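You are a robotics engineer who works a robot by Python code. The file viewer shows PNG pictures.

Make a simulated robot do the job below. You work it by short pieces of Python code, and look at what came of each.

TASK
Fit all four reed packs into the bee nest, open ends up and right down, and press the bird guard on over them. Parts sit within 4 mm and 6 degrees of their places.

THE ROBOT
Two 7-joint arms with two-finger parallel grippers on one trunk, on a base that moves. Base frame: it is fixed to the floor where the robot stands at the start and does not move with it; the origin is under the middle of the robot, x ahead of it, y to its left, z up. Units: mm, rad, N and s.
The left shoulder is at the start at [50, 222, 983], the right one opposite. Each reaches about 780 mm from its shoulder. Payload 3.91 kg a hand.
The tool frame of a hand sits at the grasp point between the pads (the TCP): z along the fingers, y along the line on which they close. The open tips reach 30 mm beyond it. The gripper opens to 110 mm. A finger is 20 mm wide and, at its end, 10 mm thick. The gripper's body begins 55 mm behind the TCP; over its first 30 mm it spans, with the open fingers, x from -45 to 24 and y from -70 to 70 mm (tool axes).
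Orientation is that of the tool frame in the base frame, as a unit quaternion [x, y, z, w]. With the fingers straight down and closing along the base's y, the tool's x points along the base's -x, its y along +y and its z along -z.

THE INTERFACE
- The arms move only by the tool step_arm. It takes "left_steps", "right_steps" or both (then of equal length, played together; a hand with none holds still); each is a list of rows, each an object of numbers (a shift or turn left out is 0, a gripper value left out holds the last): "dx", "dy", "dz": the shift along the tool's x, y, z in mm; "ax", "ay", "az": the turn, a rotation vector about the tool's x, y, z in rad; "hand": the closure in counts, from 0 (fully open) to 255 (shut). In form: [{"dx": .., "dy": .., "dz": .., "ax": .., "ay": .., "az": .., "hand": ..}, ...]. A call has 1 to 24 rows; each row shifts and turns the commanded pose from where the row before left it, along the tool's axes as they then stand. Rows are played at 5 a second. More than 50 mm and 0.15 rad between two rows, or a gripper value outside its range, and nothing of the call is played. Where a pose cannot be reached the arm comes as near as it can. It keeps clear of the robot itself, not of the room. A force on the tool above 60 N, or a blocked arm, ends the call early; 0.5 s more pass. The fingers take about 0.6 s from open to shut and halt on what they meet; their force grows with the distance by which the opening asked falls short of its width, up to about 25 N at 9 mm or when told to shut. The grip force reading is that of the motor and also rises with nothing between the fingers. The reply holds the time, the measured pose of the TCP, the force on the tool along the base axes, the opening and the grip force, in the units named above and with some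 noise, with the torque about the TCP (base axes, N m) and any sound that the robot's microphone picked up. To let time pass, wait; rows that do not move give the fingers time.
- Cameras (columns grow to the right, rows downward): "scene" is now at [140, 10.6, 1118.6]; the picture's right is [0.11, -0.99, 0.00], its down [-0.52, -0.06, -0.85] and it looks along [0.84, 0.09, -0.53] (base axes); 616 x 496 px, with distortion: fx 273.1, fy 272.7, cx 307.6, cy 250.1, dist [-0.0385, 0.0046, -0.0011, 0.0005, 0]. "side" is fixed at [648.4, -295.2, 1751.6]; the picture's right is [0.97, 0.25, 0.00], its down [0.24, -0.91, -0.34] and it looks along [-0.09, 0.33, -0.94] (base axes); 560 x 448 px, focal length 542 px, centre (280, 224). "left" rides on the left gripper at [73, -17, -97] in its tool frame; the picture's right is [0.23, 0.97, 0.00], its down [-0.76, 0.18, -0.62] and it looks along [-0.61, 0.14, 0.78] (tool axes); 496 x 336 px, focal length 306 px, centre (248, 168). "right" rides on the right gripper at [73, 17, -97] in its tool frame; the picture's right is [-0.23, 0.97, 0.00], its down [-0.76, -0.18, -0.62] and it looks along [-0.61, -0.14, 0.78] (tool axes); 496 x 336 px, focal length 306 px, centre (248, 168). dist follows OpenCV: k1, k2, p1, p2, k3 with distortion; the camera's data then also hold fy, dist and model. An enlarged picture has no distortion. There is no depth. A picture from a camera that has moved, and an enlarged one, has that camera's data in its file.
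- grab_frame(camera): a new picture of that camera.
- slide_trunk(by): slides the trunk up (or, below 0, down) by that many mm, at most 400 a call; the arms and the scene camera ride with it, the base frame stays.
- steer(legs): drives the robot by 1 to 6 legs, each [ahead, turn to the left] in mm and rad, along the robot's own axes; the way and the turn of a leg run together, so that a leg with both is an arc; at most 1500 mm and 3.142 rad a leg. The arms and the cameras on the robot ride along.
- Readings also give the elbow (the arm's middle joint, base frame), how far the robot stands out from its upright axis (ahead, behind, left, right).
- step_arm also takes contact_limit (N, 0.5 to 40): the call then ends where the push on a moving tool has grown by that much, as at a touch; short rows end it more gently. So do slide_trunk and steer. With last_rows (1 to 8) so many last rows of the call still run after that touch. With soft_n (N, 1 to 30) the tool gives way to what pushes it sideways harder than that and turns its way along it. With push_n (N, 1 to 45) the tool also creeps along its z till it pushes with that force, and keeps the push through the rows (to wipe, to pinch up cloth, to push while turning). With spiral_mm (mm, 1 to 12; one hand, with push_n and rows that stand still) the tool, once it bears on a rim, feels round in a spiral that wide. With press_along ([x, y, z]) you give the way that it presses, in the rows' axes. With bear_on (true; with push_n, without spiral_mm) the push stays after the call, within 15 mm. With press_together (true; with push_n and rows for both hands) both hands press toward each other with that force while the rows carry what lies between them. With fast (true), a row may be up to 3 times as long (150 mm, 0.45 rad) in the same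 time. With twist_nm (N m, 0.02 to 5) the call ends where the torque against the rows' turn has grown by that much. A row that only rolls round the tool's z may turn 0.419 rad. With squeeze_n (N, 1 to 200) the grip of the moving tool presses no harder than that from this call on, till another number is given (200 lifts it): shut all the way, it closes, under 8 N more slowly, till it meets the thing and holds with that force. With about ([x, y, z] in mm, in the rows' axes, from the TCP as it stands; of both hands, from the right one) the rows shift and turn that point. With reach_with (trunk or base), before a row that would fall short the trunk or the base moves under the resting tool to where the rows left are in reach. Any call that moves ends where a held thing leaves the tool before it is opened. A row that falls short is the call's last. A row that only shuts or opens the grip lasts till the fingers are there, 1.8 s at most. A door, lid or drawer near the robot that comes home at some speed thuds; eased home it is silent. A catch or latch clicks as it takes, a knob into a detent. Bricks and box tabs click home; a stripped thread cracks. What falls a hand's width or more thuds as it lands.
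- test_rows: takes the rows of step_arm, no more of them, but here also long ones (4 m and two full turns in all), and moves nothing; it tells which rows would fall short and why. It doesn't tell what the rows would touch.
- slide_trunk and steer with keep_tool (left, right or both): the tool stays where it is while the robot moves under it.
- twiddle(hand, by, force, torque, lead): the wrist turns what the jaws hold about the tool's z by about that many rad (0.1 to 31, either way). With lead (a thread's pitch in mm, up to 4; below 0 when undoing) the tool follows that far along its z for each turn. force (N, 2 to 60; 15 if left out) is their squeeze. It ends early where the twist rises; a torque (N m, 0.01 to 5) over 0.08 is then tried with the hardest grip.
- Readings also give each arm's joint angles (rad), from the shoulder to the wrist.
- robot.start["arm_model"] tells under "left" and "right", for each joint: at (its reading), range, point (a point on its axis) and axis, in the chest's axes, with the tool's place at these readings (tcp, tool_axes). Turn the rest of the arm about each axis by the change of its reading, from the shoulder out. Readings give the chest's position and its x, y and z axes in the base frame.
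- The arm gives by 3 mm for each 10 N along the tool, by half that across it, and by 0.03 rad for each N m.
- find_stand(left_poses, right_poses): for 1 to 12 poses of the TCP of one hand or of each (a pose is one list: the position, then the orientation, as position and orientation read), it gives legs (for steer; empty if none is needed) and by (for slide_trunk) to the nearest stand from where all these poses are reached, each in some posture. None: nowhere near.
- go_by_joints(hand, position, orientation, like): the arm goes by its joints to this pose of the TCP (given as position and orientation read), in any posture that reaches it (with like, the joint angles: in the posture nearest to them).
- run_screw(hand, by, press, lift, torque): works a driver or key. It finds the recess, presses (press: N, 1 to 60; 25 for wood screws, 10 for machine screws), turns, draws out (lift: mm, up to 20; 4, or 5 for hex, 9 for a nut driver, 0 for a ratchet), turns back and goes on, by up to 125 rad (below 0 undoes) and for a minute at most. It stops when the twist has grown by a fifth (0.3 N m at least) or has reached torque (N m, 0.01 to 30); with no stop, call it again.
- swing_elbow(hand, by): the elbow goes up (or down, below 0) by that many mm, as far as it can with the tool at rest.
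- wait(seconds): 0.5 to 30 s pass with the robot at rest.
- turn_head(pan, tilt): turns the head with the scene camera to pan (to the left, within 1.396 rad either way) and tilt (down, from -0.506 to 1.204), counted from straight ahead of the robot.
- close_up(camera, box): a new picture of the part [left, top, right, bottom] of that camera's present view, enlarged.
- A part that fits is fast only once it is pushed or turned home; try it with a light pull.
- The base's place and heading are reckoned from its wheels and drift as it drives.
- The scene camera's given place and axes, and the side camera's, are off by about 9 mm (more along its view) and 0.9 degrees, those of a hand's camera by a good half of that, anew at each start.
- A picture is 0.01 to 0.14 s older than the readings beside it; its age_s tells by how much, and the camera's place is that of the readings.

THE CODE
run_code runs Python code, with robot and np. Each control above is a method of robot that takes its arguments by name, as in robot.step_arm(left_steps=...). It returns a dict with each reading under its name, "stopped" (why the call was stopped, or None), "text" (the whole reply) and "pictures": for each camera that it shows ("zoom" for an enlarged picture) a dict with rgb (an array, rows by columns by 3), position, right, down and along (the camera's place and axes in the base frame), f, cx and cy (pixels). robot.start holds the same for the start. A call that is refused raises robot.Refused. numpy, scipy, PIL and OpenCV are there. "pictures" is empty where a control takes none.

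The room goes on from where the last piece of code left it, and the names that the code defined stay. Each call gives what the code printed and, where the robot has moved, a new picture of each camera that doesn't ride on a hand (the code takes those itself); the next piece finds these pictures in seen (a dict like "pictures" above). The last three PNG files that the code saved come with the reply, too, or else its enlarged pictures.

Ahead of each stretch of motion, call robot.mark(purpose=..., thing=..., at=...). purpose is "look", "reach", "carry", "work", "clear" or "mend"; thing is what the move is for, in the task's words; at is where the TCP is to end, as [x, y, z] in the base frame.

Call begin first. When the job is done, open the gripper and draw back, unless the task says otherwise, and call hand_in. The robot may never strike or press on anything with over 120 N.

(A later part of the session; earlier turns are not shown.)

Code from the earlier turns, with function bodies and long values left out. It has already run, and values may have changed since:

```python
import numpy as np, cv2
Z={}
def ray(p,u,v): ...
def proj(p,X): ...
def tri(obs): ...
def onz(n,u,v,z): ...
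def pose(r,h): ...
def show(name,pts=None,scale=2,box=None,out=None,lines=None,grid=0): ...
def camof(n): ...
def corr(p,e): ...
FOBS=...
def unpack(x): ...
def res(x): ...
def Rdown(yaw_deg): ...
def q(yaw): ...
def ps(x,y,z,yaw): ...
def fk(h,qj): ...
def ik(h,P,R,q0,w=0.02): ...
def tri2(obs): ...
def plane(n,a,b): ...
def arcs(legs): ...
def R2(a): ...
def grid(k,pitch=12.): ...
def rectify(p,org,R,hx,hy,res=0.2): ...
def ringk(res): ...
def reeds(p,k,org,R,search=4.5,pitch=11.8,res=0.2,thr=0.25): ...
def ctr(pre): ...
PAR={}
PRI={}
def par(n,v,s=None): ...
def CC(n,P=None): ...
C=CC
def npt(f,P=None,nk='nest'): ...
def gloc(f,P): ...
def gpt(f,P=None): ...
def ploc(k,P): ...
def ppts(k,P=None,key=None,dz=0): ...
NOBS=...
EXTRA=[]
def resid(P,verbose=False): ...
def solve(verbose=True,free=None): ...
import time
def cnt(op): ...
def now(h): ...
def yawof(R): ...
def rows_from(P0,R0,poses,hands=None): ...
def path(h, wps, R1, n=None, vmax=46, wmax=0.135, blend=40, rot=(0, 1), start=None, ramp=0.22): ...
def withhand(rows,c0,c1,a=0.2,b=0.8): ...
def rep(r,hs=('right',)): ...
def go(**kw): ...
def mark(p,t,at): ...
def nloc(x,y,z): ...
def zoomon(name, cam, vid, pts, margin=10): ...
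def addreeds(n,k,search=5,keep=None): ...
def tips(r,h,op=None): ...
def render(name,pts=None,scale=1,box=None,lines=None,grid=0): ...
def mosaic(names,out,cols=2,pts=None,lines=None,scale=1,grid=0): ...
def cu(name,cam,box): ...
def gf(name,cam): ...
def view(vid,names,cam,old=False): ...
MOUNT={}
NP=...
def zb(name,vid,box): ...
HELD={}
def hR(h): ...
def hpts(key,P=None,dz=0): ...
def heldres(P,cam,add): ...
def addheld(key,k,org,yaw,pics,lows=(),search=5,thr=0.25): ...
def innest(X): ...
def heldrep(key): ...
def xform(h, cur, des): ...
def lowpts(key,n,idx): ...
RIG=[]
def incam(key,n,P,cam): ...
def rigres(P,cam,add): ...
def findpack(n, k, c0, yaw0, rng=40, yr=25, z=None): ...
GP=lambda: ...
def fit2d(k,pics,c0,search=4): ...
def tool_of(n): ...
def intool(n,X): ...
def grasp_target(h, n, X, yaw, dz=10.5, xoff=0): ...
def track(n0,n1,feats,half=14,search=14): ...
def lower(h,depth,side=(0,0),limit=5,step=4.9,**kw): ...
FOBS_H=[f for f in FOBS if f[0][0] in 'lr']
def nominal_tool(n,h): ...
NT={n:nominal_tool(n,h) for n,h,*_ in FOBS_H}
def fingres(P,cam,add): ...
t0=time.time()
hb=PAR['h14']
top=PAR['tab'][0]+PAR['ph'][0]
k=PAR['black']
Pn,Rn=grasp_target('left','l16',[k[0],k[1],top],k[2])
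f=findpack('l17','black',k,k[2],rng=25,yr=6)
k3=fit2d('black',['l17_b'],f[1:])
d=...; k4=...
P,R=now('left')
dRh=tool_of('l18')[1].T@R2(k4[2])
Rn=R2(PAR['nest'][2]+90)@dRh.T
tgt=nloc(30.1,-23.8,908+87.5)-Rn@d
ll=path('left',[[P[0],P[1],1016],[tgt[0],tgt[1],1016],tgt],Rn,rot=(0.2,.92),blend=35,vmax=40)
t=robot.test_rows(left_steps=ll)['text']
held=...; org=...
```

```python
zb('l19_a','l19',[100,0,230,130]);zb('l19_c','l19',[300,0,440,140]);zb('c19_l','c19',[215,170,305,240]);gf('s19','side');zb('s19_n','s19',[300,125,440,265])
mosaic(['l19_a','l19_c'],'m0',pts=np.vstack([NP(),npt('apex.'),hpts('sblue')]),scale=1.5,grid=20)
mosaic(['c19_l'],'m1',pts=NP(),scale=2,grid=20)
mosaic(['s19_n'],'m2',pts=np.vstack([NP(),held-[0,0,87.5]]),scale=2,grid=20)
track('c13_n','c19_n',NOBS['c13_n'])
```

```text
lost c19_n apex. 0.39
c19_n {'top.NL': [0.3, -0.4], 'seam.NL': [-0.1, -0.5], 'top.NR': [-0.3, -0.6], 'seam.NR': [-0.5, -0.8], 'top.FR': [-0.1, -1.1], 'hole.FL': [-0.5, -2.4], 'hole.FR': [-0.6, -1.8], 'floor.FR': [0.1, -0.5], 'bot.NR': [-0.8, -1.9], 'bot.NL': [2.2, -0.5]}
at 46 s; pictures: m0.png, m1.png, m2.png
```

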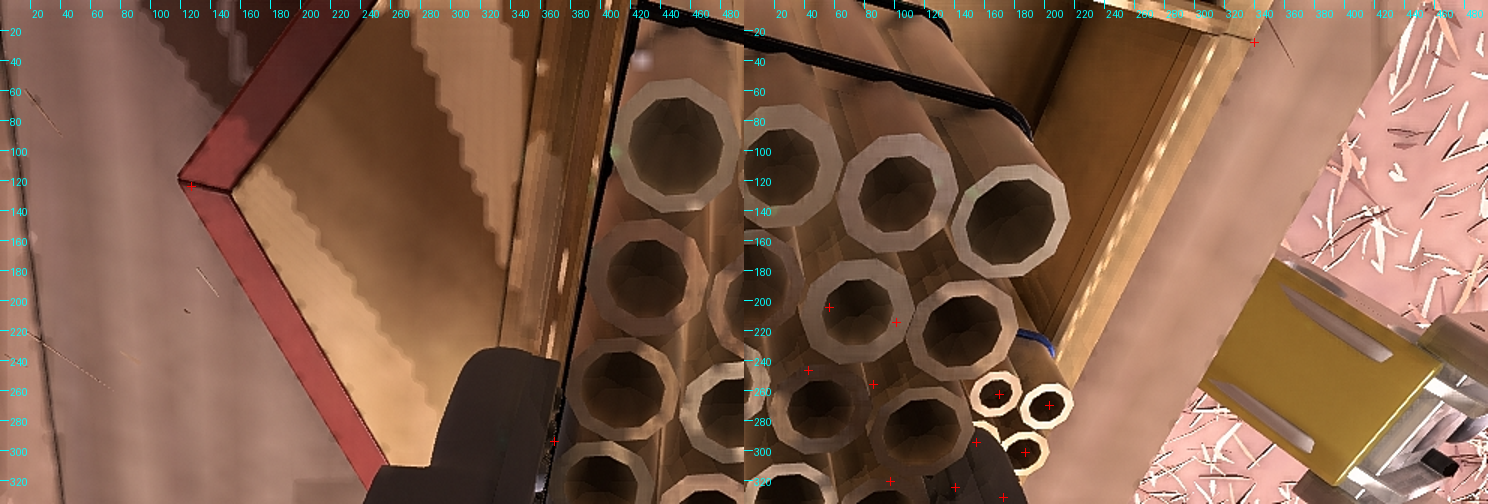

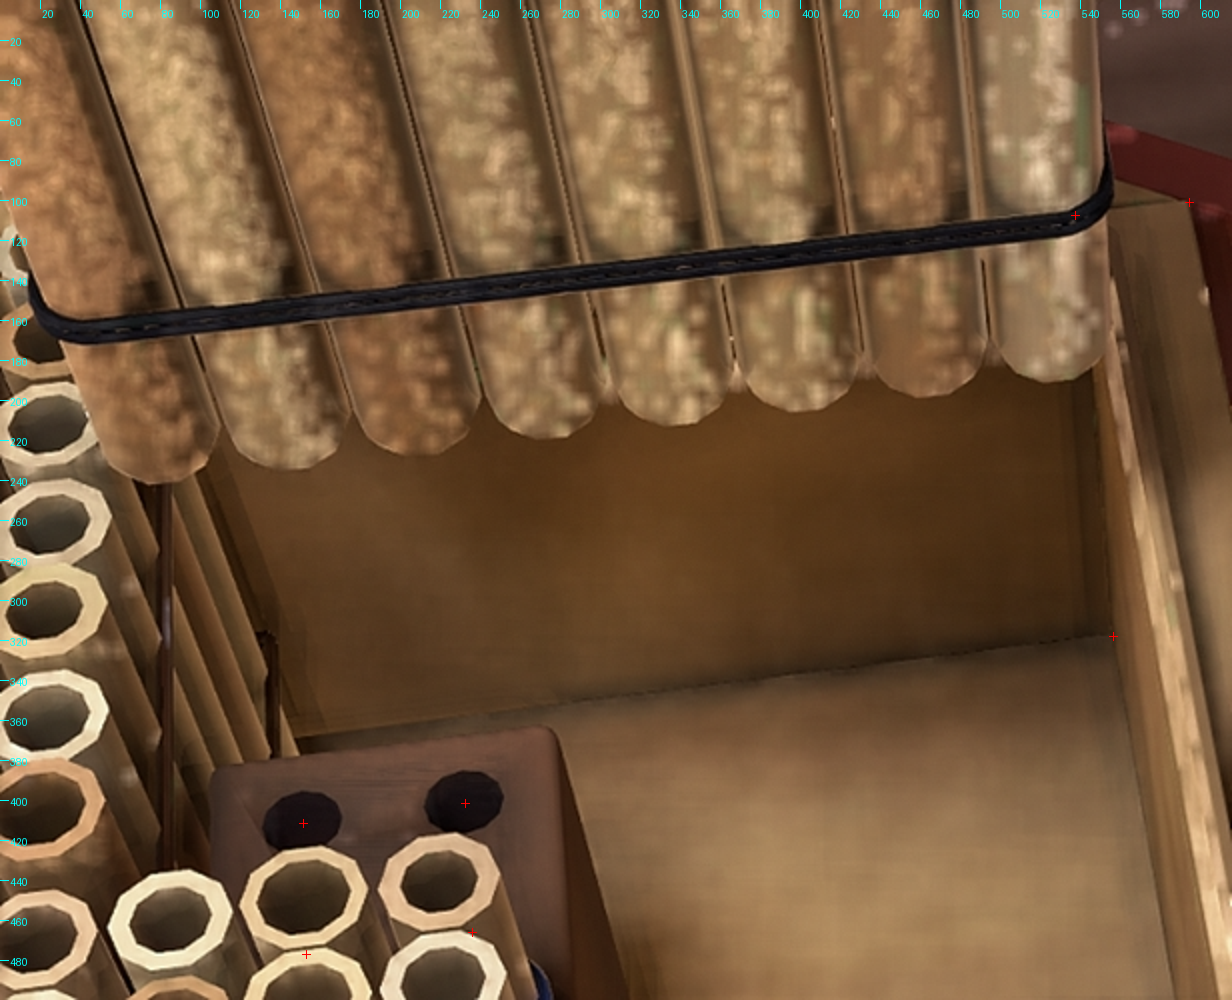

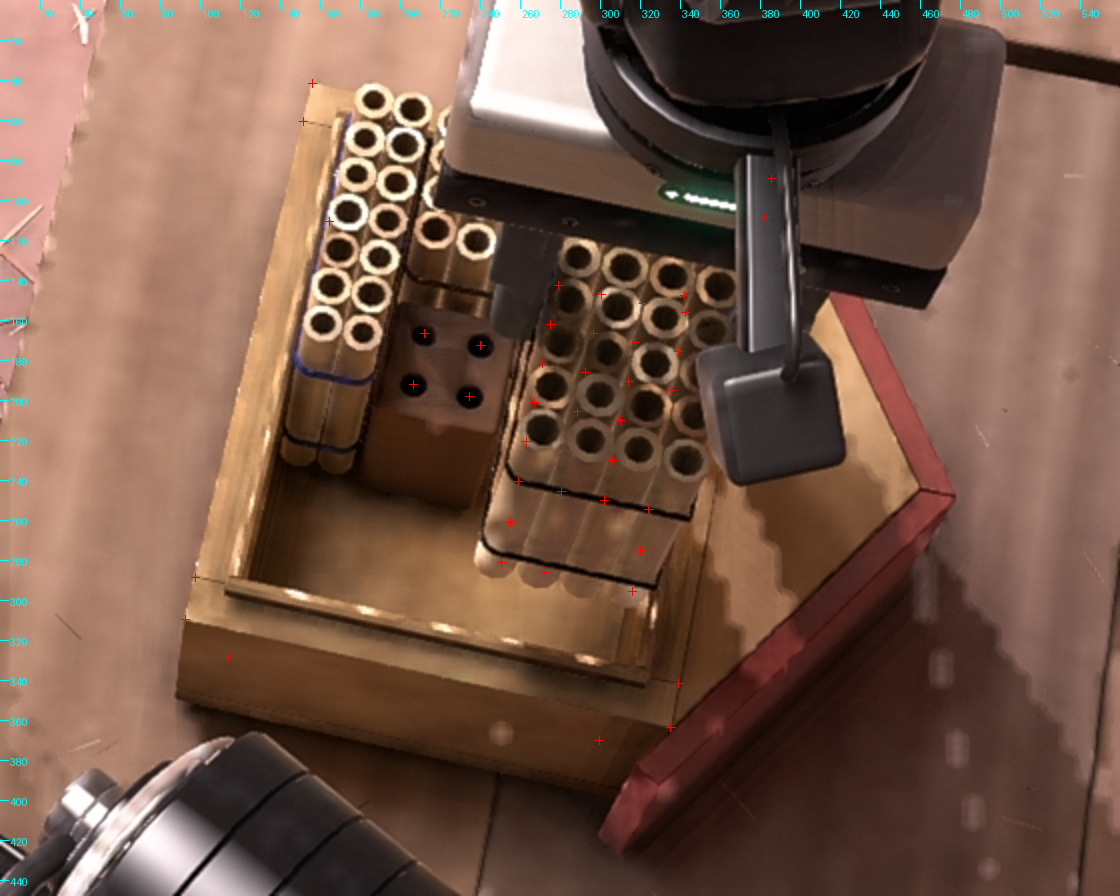

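```python
par('apz',0.,3.)
_npt=npt
def npt(f,P=None,nk='nest'):
    P=P or PAR;X=_npt(f,P,nk)
    return X+[0,0,P['apz'][0]] if f=='apex.' else X
NOBS['l19_a']={'apex.':(119,119)};NOBS['l19_c']={'seam.NR':(338.7,25.3)}
NOBS['c19_l']={'hole.FL':(151.3,410),'hole.FR':(232,400.3),'top.FR':(594,100.5)}
track('s_nest','s19_n',{f:p for f,p in NOBS['s_nest'].items() if f in('top.NR','top.FR','seam.NR','seam.FR','bot.NR','apex.','hole.NR','hole.FR','top.NL','seam.NL')})
HELD['sblue'][1].append(('l19_c',np.array([[7,167.3,262],[0,202,270.7]])))
lows=[('c19_l',(7-i)*4+3,u/2,v/2) for i,(u,v) in enumerate([(160,485),(288,470),(417,456),(547,439),(675,426),(802,411),(928,397),(1055,381)])]
addheld('h19','black',org,PAR['nest'][2]+90,['l19_b','c19_a','s19_n'],lows,thr=0.15)
def keep(key,n,fn):
    T=HELD[key][1]
    for i,(m,o) in enumerate(T):
        if m==n: T[i]=(m,o[[bool(fn(u,v)) for _,u,v in o]]);print(key,n,len(T[i][1]))
keep('h19','s19_n',lambda u,v:v>125 and u<345);keep('h19','c19_a',lambda u,v:u<190 or u>310)
addheld('h18','black',[k4[0],k4[1],top],k4[2],['l18_b']);PRI['h18']=(PAR['h18'].copy(),np.array([5,5,.7,2,.2,.2]))
RIG.append((('h18','l18'),('h19','l19')));addreeds('l17_b','black')
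a={int(t):(u,v) for t,u,v in HELD['h18'][1][0][1]};print('slip px',np.median([np.array([u,v])-a[int(t)] for t,u,v in HELD['h19'][1][0][1] if int(t) in a],0))
s=solve(free=['Eleft','apz','ndim','black','h18','h19','Vl16','Vl17','Vl18','Vl19','Vc19','Vs19','Vl0','Vl1','sblue'])
heldrep('h19');print(PAR['Vl19'],PAR['Vc19'])
heldres(PAR,C,lambda tag,e,s:print(tag,np.mean(e,0),np.abs(e).max().round(1)) if tag[0] in('h19','sblue') else 0)
```

```text
lost s19_n seam.FR 0.76
s19_n {'top.NL': [-0.0, 0.3], 'top.NR': [-0.1, -0.3], 'top.FR': [1.1, -0.6], 'seam.NL': [-0.4, -0.2], 'seam.NR': [-0.8, -0.2], 'hole.NR': [0.6, 0.2], 'hole.FR': [-0.4, -0.0], 'bot.NR': [0.1, 0.2], 'apex.': [1.9, 0.2]}
l19_b 31
c19_a 22
s19_n 20
h19 s19_n 16
h19 c19_a 18
l18_b 31
l17_b black 31
slip px [-0.02 -0.07]
Eleft [-4.8   1.31  1.53 -0.05 -0.5  -0.29] +- [0.31 0.3  0.32 0.09 0.09 0.09]
apz [-1.43] +- [0.35]
ndim [ 67.2   85.13  12.75  66.84   9.01 132.47] +- [0.06 0.06 0.09 0.1  0.29 0.3 ]
black [889.79 124.96  14.74] +- [0.13 0.11 0.16]
h18 [891.49 125.61 890.36  14.83  -0.05   0.15] +- [0.68 0.66 0.53 0.19 0.15 0.15]
h19 [703.21  94.85 997.62  91.01   0.15   0.38] +- [0.14 0.14 0.23 0.16 0.12 0.14]
sblue [631.83 149.05 900.24   1.16  -0.02   0.  ] +- [0.12 0.1  0.21 0.21 0.1  0.1 ]
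top [ 27.68 -24.44 997.62] bottom [ 27.1  -24.2  910.12] yaw rel 89.91674138645394 tilt [0.15 0.38]
[ 1.29 -0.04  1.04 -0.    0.   -0.  ] [ 0.07  0.07 -0.11 -0.    0.    0.  ]
('sblue', 'c13_n') [ 0.01 -0.08] 1.6
('sblue', 'c16_n') [-0.01  0.01] 1.4
('sblue', 's16_n') [-0.08 -0.1 ] 0.8
('sblue', 'l19_c') [-0.26 -0.62] 1.2
('h19', 'l19_b') [ 0.16 -0.08] 2.4
('h19', 'c19_a') [0.01 0.23] 2.7
('h19', 's19_n') [ 0.03 -0.02] 1.0
('h19', 'lows') [-0.2  -0.26] 1.3
at 46 s; pictures: none, as the robot has not moved
```

```python
cur=PAR['h19'].copy()
des=np.array([*nloc(30.1,-23.9,880+87.5),PAR['nest'][2]+90,0,0])
Pn,Rn=xform('left',cur,des);P,R=now('left');print(Pn-P)
poses=[(P+(Pn-P)*[f,f,g],Rn) for f,g in[(.7,.06),(1,.2),(1,.36),(1,.52),(1,.68),(1,.84),(1,1)]]
r=go(left_steps=rows_from(P,R,poses),contact_limit=5);time.sleep(0.5)
gf('l20','left');gf('c20','scene');gf('s20','side')
zb('l20_b','l20',[150,0,350,230]);zb('l20_a','l20',[90,0,220,130]);zb('l20_c','l20',[310,0,450,140]);zb('c20_n','c20',[170,160,325,305]);zb('c20_a','c20',[200,120,320,270]);zb('s20_n','s20',[300,125,440,265]);zb('c20_l','c20',[215,185,305,255])
track('c13_n','c20_n',{f:p for f,p in NOBS['c13_n'].items() if f!='apex.'});track('s19_n','s20_n',NOBS['s19_n']);track('l19_a','l20_a',NOBS['l19_a']);track('l19_c','l20_c',NOBS['l19_c'])
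addheld('h20','black',des[:3],des[3],['l20_b','c20_a','s20_n'],thr=0.15);RIG.append((('h19','l19'),('h20','l20')))
keep('h20','s20_n',lambda u,v:v>135 and u<335);keep('h20','c20_a',lambda u,v:u<195 or u>310)
s=solve(free=['h19','h20','Vl19','Vl20','Vc19','Vc20','Vs20'],verbose=False);heldrep('h19');heldrep('h20')
heldres(PAR,C,lambda tag,e,s:print(tag,np.mean(e,0),np.abs(e).max().round(1)) if tag[0] in('h20',) else 0)
mosaic(['c20_l','s20_n','l20_a','l20_c'],'m0',pts=np.vstack([NP(),hpts('h20'),lowpts('h20','c20_l',range(3,32,4)),hpts('sblue')]))
```

```text
[  2.33   0.62 -30.11]
t 47.6 stopped None
left [708.9  95.2 978.8] yaw 91.13 tilt [0.4  0.73] F [-0.3, -0.5, -0.6] T [-0.02, -0.01, 0.04] op 46.3 g 24.8 elbow [597.0, 328.4, 1288.2] q [2.405, 0.241, -2.251, 1.843, -0.812, 1.093, -0.347]
  > left joints allow a turn about the tool's z of: [2.967, -3.665]
c20_n {'top.NL': [0.2, -0.1], 'seam.NL': [-0.1, -0.5], 'top.NR': [-0.3, -0.6], 'seam.NR': [-0.5, -0.7], 'top.FR': [-0.0, -1.0], 'hole.FL': [-0.6, -2.2], 'hole.FR': [-0.7, -1.7], 'floor.FR': [0.1, 0.5], 'bot.NR': [-0.6, -1.7], 'bot.NL': [2.7, -0.5]}
s20_n {'top.NL': [-0.1, 0.6], 'top.NR': [0.0, -0.2], 'top.FR': [1.3, -0.5], 'seam.NL': [-0.6, 0.0], 'seam.NR': [-0.8, -0.2], 'hole.NR': [0.7, 0.3], 'hole.FR': [-0.5, 0.1], 'bot.NR': [0.1, 0.2], 'apex.': [0.4, -1.1]}
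l20_a {'apex.': [-8.1, -4.9]}
  lost l20_c seam.NR 0.78
l20_c {}
l20_b 31
c20_a 23
s20_n 21
h20 s20_n 16
h20 c20_a 19
Traceback (most recent call last):
  File "code17", line 88, in solve
    s=least_squares(lambda x:resid(un(x)),np.concatenate([PAR[n] for n in names]),loss='soft_l1',x_scale='jac',max_nfev=25)
  File "code17", line 88, in <lambda>
    s=least_squares(lambda x:resid(un(x)),np.concatenate([PAR[n] for n in names]),loss='soft_l1',x_scale='jac',max_nfev=25)
                             ~~~~~^^^^^^^
  File "code17", line 71, in resid
    for n,d in NOBS.items(): add(n,proj(cam(n),np.array([npt(f,P,NKEY.get(n,'nest')) for f in d]))-np.array(list(d.values())),1.0)
                                   ~~~~^^^^^^^^^^^^^^^^^^^^^^^^^^^^^^^^^^^^^^^^^^^^^^^^^^^^^^^^^^^
  File "code5", line 10, in proj
    d=np.asarray(X,float)-p['position']
      ~~~~~~~~~~~~~~~~~~~^~~~~~~~~~~~~~
ValueError: operands could not be broadcast together with shapes (0,) (3,)
at 48 s; pictures: scene, side, 210_zoom.png, 211_zoom.png, 212_zoom.png
```

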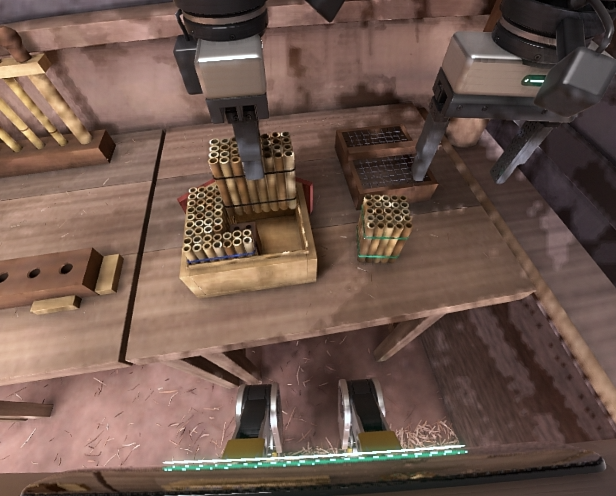

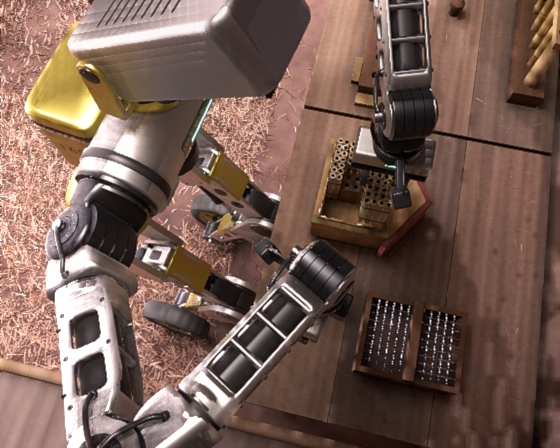

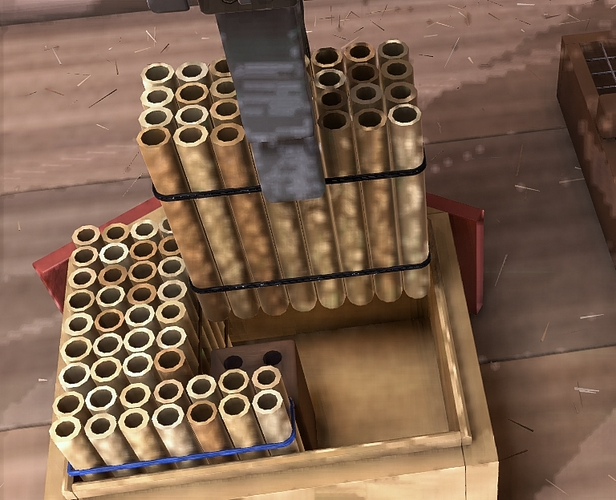

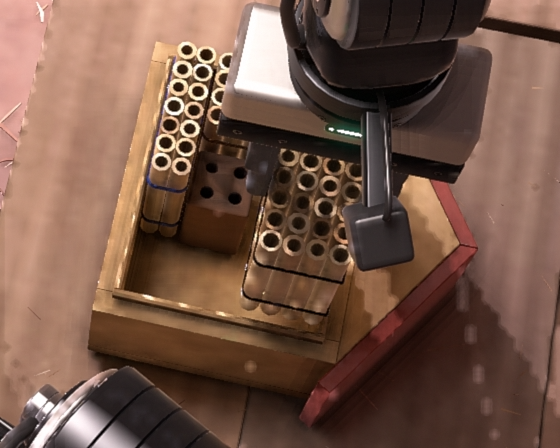

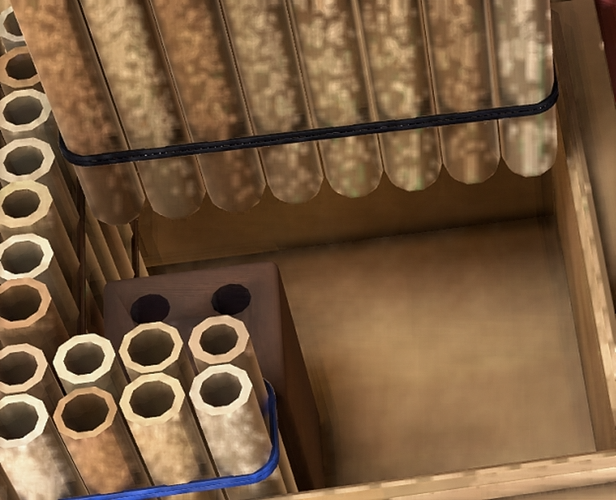

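```python
for n in [n for n in NOBS if not NOBS[n]]: del NOBS[n]
s=solve(free=['h19','h20','Vl19','Vl20','Vc19','Vc20','Vs20'],verbose=False);heldrep('h19');heldrep('h20');print(PAR['Vl20'])
heldres(PAR,C,lambda tag,e,s:print(tag,np.mean(e,0),np.abs(e).max().round(1)) if tag[0] in('h20',) else 0)
mosaic(['c20_l','s20_n','l20_a','l20_c'],'m0',pts=np.vstack([NP(),npt('apex.'),hpts('h20'),lowpts('h20','c20_l',range(3,32,4)),hpts('sblue')]))
```

```text
top [ 27.68 -24.44 997.61] bottom [ 27.11 -24.21 910.11] yaw rel 89.91798005977002 tilt [0.14 0.37]
top [ 31.79 -24.17 967.54] bottom [ 31.95 -23.91 880.04] yaw rel 89.92746592337859 tilt [ 0.17 -0.1 ]
[ 1.62  0.95  0.8  -0.    0.   -0.  ]
('h20', 'l20_b') [ 0.16 -0.05] 2.3
('h20', 'c20_a') [ 0.02 -0.  ] 2.0
('h20', 's20_n') [0.02 0.  ] 1.9
at 48 s; pictures: m0.png
```

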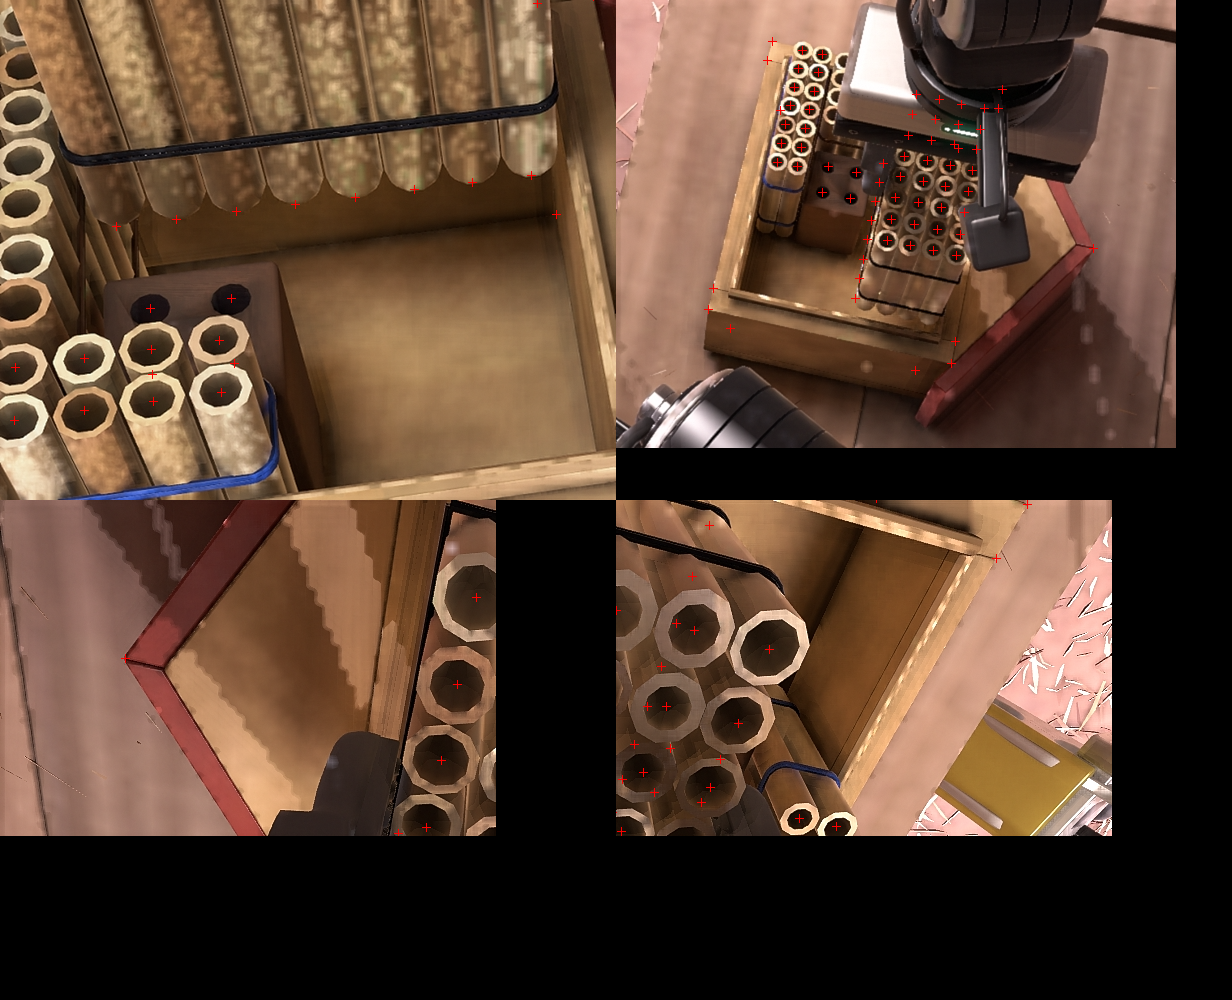

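```python
P,R=now('left')
r=go(left_steps=rows_from(P,R,[(P+[-1.8,0.1,-1.2],R),(P+[-1.8,0.1,-2.5],R)]),contact_limit=4);time.sleep(0.5)
gf('l21','left');gf('c21','scene');gf('s21','side')
zb('l21_b','l21',[150,0,350,230]);zb('l21_a','l21',[90,0,220,130]);zb('c21_n','c21',[170,160,325,305]);zb('c21_a','c21',[200,120,320,270]);zb('s21_n','s21',[300,125,440,265]);zb('c21_l','c21',[215,185,305,255])
track('c13_n','c21_n',{f:p for f,p in NOBS['c13_n'].items() if f!='apex.'});track('s19_n','s21_n',NOBS['s19_n']);track('l20_a','l21_a',NOBS['l20_a'])
for n in [n for n in NOBS if not NOBS[n]]: del NOBS[n]
addheld('h21','black',PAR['h20'][:3]+[-1.8,0,-2.5],des[3],['l21_b','c21_a','s21_n'],thr=0.15);RIG.append((('h19','l19'),('h21','l21')))
keep('h21','s21_n',lambda u,v:v>135 and u<335);keep('h21','c21_a',lambda u,v:u<195 or u>310)
s=solve(free=['h21','Vl21','Vc21','Vs21'],verbose=False);heldrep('h21');print(PAR['Vl21'])
mosaic(['c21_l','s21_n'],'m0',pts=np.vstack([NP(),npt('apex.'),hpts('h21'),lowpts('h21','c21_l',range(3,32,4))]))
```

```text
t 48.4 stopped None
left [706.7  95.  975.5] yaw 91.13 tilt [0.4  0.57] F [-0.5, 0.1, -1.7] T [-0.03, 0.01, -0.01] op 46.3 g 24.9 elbow [597.0, 328.4, 1288.2] q [2.403, 0.241, -2.253, 1.854, -0.817, 1.08, -0.337]
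  > left joints allow a turn about the tool's z of: [2.967, -3.665]
c21_n {'top.NL': [-0.1, -0.0], 'seam.NL': [0.2, -0.3], 'top.NR': [-0.3, -0.6], 'seam.NR': [-0.6, -0.6], 'top.FR': [-0.1, -1.0], 'hole.FL': [-0.6, -2.2], 'hole.FR': [-0.9, -1.6], 'floor.FR': [0.7, 3.0], 'bot.NR': [-0.8, -1.8], 'bot.NL': [2.1, -0.5]}
s21_n {'top.NL': [-0.1, 0.6], 'top.NR': [0.0, -0.2], 'top.FR': [1.2, -0.5], 'seam.NL': [-0.6, -0.1], 'seam.NR': [-0.8, -0.2], 'hole.NR': [0.7, 0.3], 'hole.FR': [-0.7, -0.0], 'bot.NR': [0.1, 0.2], 'apex.': [0.4, -1.1]}
l21_a {'apex.': [-7.8, -4.5]}
l21_b 32
c21_a 23
s21_n 21
h21 s21_n 16
h21 c21_a 19
top [ 29.84 -23.82 964.2 ] bottom [ 30.03 -23.67 876.7 ] yaw rel 90.02547414276455 tilt [ 0.1  -0.12]
[ 1.47  0.72  1.04 -0.    0.   -0.  ]
at 48 s; pictures: scene, side, m0.png
```

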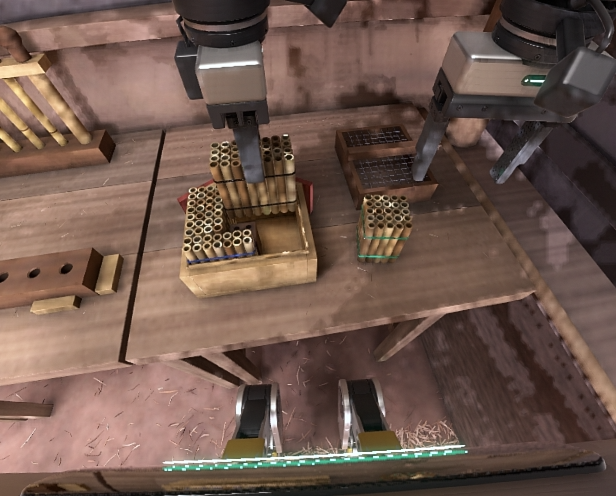

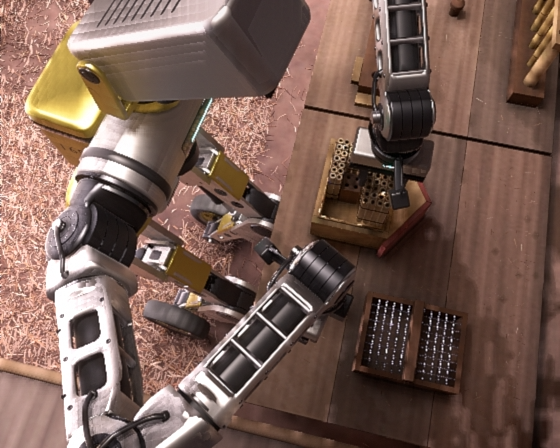

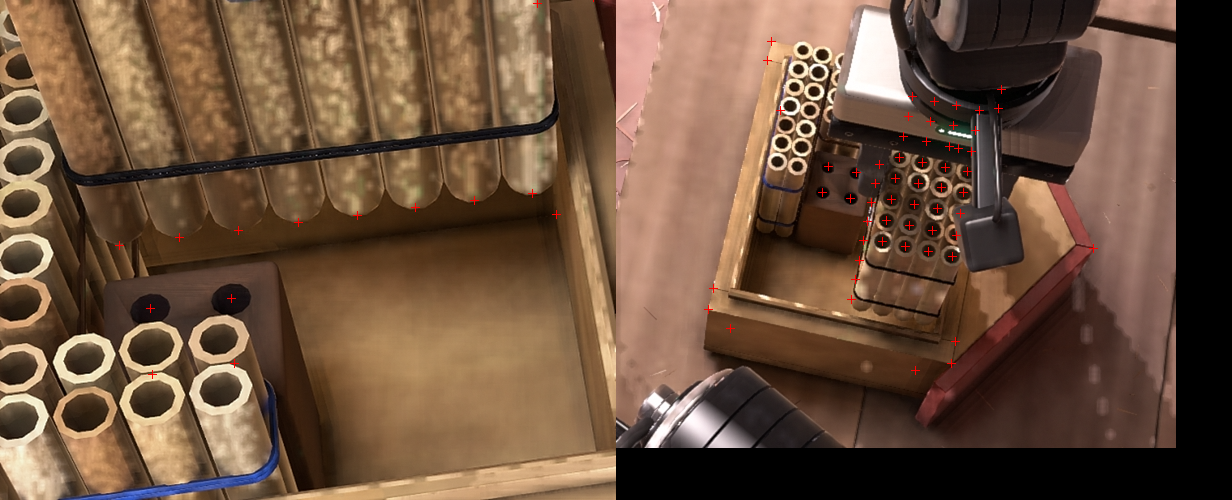

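```python
def lower(h,depth,side=(0,0),limit=5,step=4.9,**kw):
    P,R=now(h);n=int(np.ceil(depth/step))
    poses=[(P+[side[0],side[1],-depth*i/n],R) for i in range(1,n+1)]
    return go(**{h+'_steps':rows_from(P,R,poses)},contact_limit=limit,**kw)
r=lower('left',67);time.sleep(0.5)
gf('l22','left');gf('c22','scene');zb('c22_n','c22',[170,160,325,305])
seat=900.2
fin3=ploc('black',PAR)@R2(PAR['nest'][2]+90).T+nloc(30,-23.8,seat)
mosaic(['l22','c22_n'],'m0',pts=np.vstack([NP(),fin3]))
```

```text
t 52.0 stopped stopped in row 14 (left hand): the force on the tool changed by as much as was asked; the commanded pose now lies on the row's line, as far along as the tool got
left [706.1  94.5 911.2] yaw 91.13 tilt [0.4  0.57] F [0.7, -0.4, 0.6] T [-0.06, -0.01, 0.0] op 46.3 g 25.1 elbow [628.8, 323.6, 1259.6] q [2.264, 0.215, -2.293, 1.894, -0.976, 0.956, -0.236]
  > left joints allow a turn about the tool's z of: [2.967, -3.491]
  > stopped in row 14 (left hand): the force on the tool changed by as much as was asked; the commanded pose now lies on the row's line, as far along as the tool got
at 52 s; pictures: scene, side, m0.png
```

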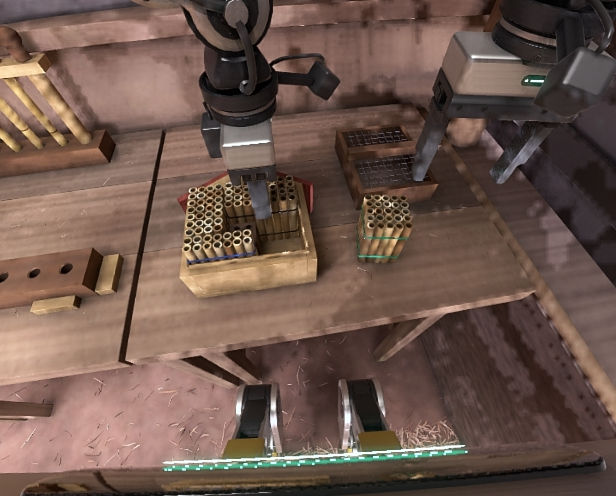

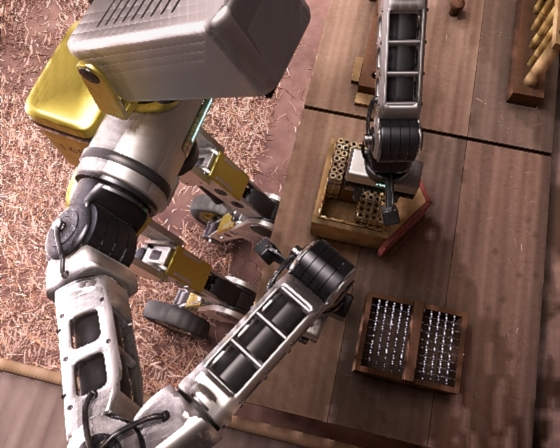

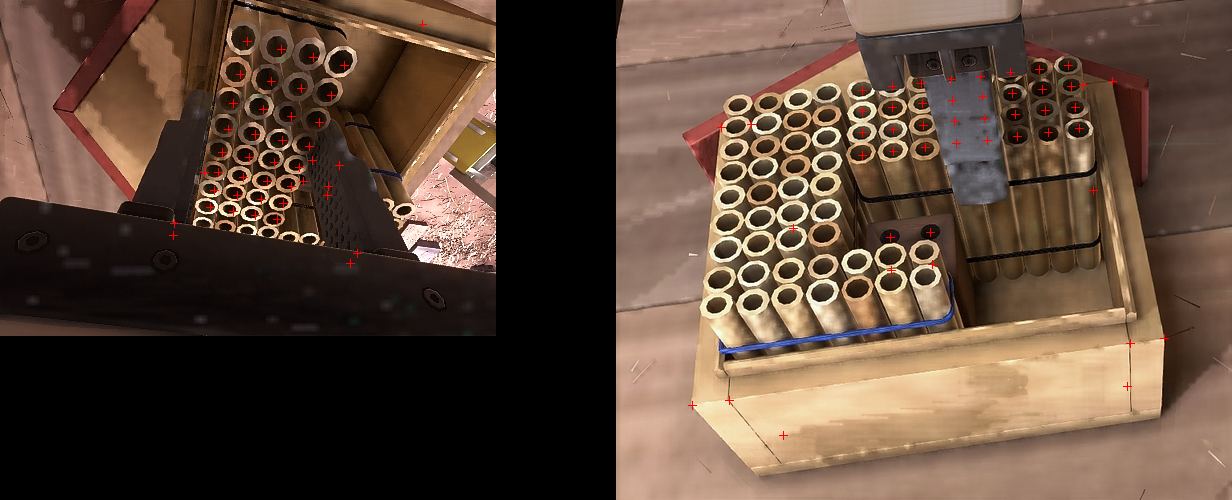

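```python
P,R=now('left')
mark('clear','black reed pack',[710,360,1070])
r=go(left_steps=[{'hand':cnt(62)}])
P,R=now('left');g_=PAR['green']
ll=path('left',[[P[0],P[1],990],[710,360,1070]],R,blend=45,vmax=42)
tgt=np.array([g_[0],g_[1],938])+R2(g_[2])@[9,0,0]
rr=[{'dx':0.}]*3+path('right',[[tgt[0],tgt[1],965],tgt],Rdown(g_[2]),blend=25,n=len(ll)-3)
t=robot.test_rows(right_steps=rr,left_steps=ll)['text'];print(len(ll),t)
if t.startswith('every'):
    mark('reach','green reed pack',[tgt[0],tgt[1],top+11])
    r=go(right_steps=rr,left_steps=ll);time.sleep(0.5)
    gf('r23','right');zoomon('r23_b','right','r23',ppts('green'),22)
    gf('c23','scene');zb('c23_n','c23',[170,160,325,305]);gf('s23','side');zb('s23_n','s23',[300,125,440,265])
    f=findpack('r23','green',g_,g_[2],rng=25,yr=6);print(f)
    g2=fit2d('green',['r23_b'],f[1:])
    mosaic(['r23','r23_b','s23_n','c23_n'],'m0',pts=np.vstack([ppts('green'),NP()]))
```

```text
t 52.5 stopped None
left [706.1  94.5 911.2] yaw 91.13 tilt [0.4  0.57] F [0.3, -1.0, 0.1] T [0.01, -0.01, -0.03] op 62.5 g 0.1 elbow [626.5, 321.0, 1258.1] q [2.264, 0.216, -2.293, 1.894, -0.977, 0.956, -0.236]
  > left joints allow a turn about the tool's z of: [2.967, -3.491]
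10 every row is in reach
t 55.0 stopped None
left [ 708.5  361.2 1067.6] yaw 91.13 tilt [0.56 0.25] F [-0.1, -0.2, 0.2] T [-0.01, 0.02, 0.01] op 62.5 g 0.0 elbow [494.6, 547.9, 1193.7] q [2.567, 1.136, -2.164, 1.915, -1.112, 1.758, -0.761]
right [663.  -67.5 938.4] yaw -9.87 tilt [-0.36 -0.2 ] F [0.3, -0.1, -0.8] T [0.01, 0.05, 0.0] op 81.5 g 0.1 elbow [560.2, -331.0, 1186.0] q [2.026, 0.641, -1.909, 2.091, -1.276, 1.354, -1.702]
  > left joints allow a turn about the tool's z of: [2.269, -3.84]
  > right joints allow a turn about the tool's z of: [5.061, -1.222]
[  0.93 654.88 -67.39  -9.8 ]
r23_b 24 [654.7  -67.52  -9.74] 0.21
at 55 s; pictures: scene, side, m0.png
```

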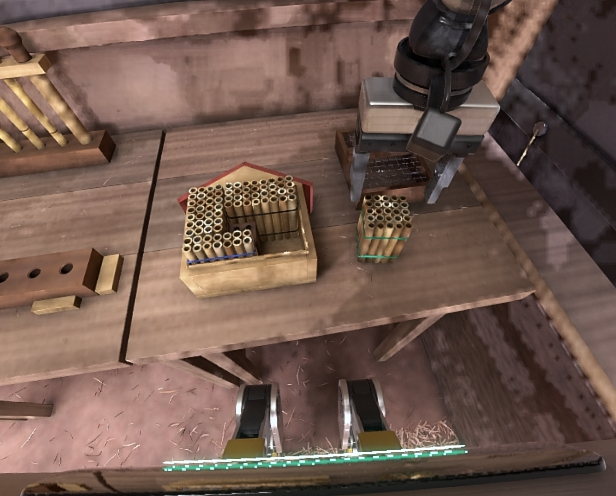

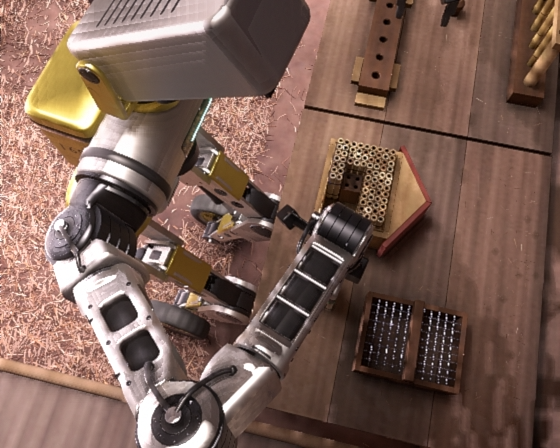

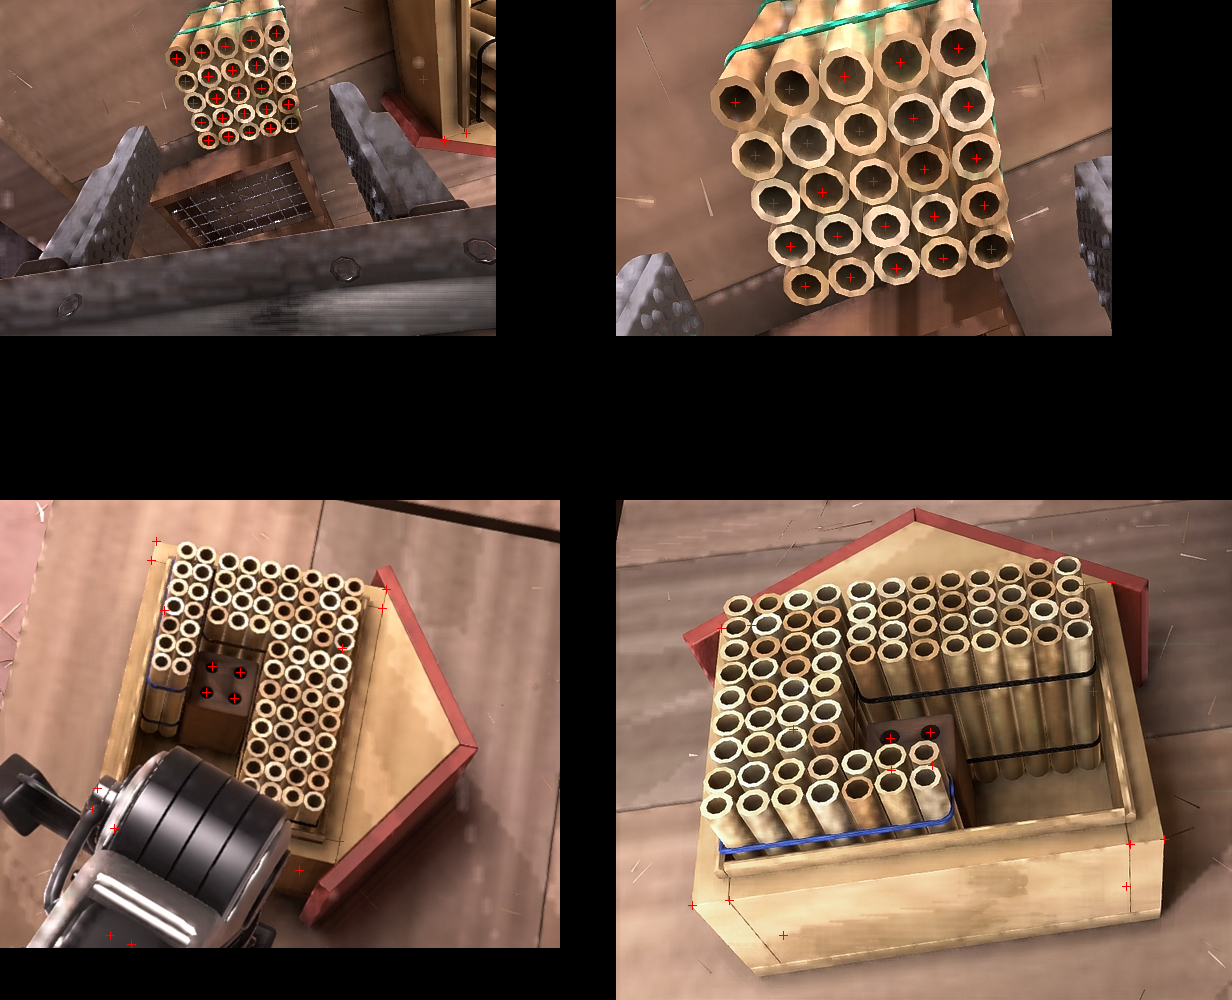

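```python
Pn,Rn=grasp_target('right','r23',[g2[0],g2[1],top],g2[2],xoff=9);print(Pn)
mark('reach','green reed pack',Pn)
r=go(right_steps=path('right',[Pn],Rn,vmax=14));time.sleep(0.5)
gf('r24','right');zb('r24_b','r24',[130,0,350,200])
f=findpack('r24','green',g2,g2[2],rng=25,yr=6);print(f)
g3=fit2d('green',['r24_b'],f[1:]);d=intool('r24',[g3[0],g3[1],top]);print(d)
if abs(d[1])<2.5 and abs(d[0]-9)<3:
    r=go(right_steps=[{'hand':255}]);time.sleep(0.5)
    gf('r25','right');zb('r25_b','r25',[130,0,350,200])
    g4=fit2d('green',['r25_b'],g3);d=intool('r25',[g4[0],g4[1],top]);print(d)
    mosaic(['r24_b','r25_b'],'m0')
track('c13_n','c23_n',{f:p for f,p in NOBS['c13_n'].items() if f!='floor.FR'})
addheld('sblack','black',nloc(30,-23.8,900.2),PAR['nest'][2]+90,['c23_n','s23_n']);PRI['sblack']=(PAR['sblack'].copy(),np.array([5,5,3,2,.1,.1]))
s=solve(free=['sblack','Vc23'],verbose=False);heldrep('sblack')
```

```text
[664.87 -66.76 902.11]
t 56.0 stopped None
right [664.6 -67.  901.5] yaw -9.40 tilt [0.38 0.43] F [0.5, 0.1, 0.3] T [-0.03, 0.0, 0.0] op 81.5 g 0.1 elbow [568.3, -329.1, 1173.7] q [1.97, 0.625, -1.979, 2.107, -1.374, 1.264, -1.679]
  > right joints allow a turn about the tool's z of: [4.887, -1.222]
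[  0.87 654.3  -67.52  -9.74]
r24_b 25 [654.43 -67.36  -9.65] 0.25
[ 8.43 -0.69 10.86]
t 57.0 stopped None
right [664.5 -67.1 901.7] yaw -9.40 tilt [0.38 0.43] F [0.4, 0.0, -0.2] T [0.03, -0.03, 0.01] op 58.3 g 25.3 elbow [568.3, -329.1, 1173.7] q [1.97, 0.625, -1.979, 2.107, -1.374, 1.264, -1.679]
  > right joints allow a turn about the tool's z of: [4.887, -1.222]
r25_b 25 [654.62 -66.51  -9.51] 0.25
[ 8.35  0.33 11.08]
  lost c23_n apex. 0.4
c23_n {'top.NL': [0.0, -0.3], 'seam.NL': [-0.1, -0.6], 'top.NR': [-0.2, -0.5], 'seam.NR': [-0.4, -0.8], 'top.FR': [-0.2, -0.9], 'hole.FL': [-0.5, -2.2], 'hole.FR': [-0.7, -1.7], 'bot.NR': [-0.8, -1.8], 'bot.NL': [2.5, -0.7]}
c23_n 31
s23_n 32
top [ 29.67 -23.62 900.04] bottom [ 29.67 -23.66 812.55] yaw rel 89.98581502943645 tilt [-0.03 -0.01]
at 57 s; pictures: scene, side, m0.png
```

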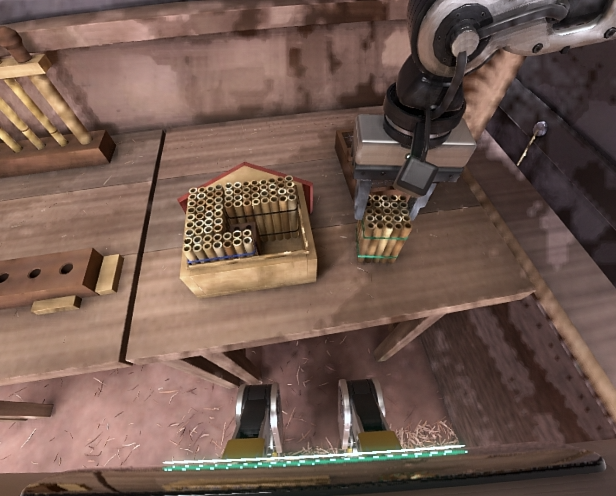

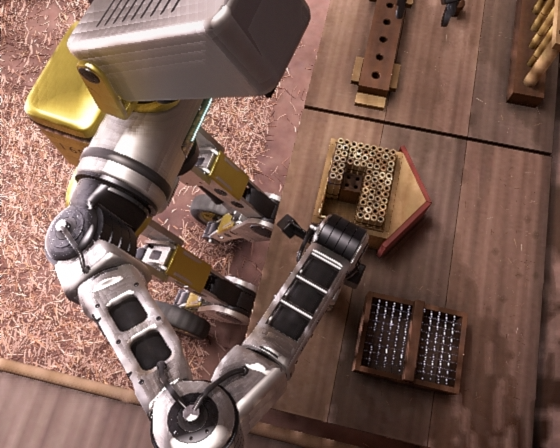

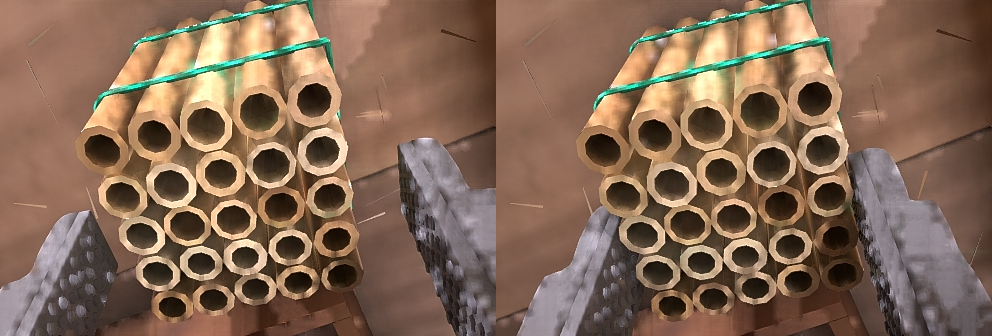

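```python
P,R=now('right')
dRh=tool_of('r25')[1].T@R2(g4[2])
Rn=R2(PAR['nest'][2])@dRh.T;tgt=nloc(-23.95,-41.7,907+87.5)-Rn@d
rr=path('right',[[P[0],P[1],1014],[tgt[0],tgt[1],1014],tgt],Rn,rot=(0.3,.9),blend=35,vmax=36)
t=robot.test_rows(right_steps=rr)['text'];print(len(rr),t,tgt)
if t.startswith('every'):
    mark('carry','green reed pack',[tgt[0],tgt[1],911])
    r=go(right_steps=rr);time.sleep(0.5)
    gf('r26','right');gf('c26','scene');gf('s26','side')
    zb('r26_b','r26',[130,0,350,200]);zb('c26_n','c26',[170,160,325,305]);zb('c26_a','c26',[225,140,335,270]);zb('s26_n','s26',[300,125,440,265])
    Pt,Rt=tool_of('r26');org=Pt+Rt@d
    held=ploc('green',PAR)@R2(PAR['nest'][2]).T+org
    mosaic(['r26'],'m0',pts=np.vstack([NP(),held,hpts('sblue'),hpts('sbrown'),hpts('sblack')]),scale=2,grid=20)
    mosaic(['c26_a'],'m1',pts=np.vstack([NP(),held]),scale=2,grid=20)
```

```text
9 every row is in reach [ 660.2    76.4  1005.64]
t 59.4 stopped None
right [ 662.3   74.3 1007. ] yaw 1.03 tilt [0.34 0.23] F [-0.5, 0.2, -0.5] T [0.01, 0.02, -0.03] op 58.3 g 24.4 elbow [604.0, -204.2, 1227.1] q [2.094, 0.182, -1.723, 1.777, -1.077, 1.424, -1.73]
  > right joints allow a turn about the tool's z of: [3.316, -1.396]
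at 59 s; pictures: scene, side, m0.png, m1.png
```

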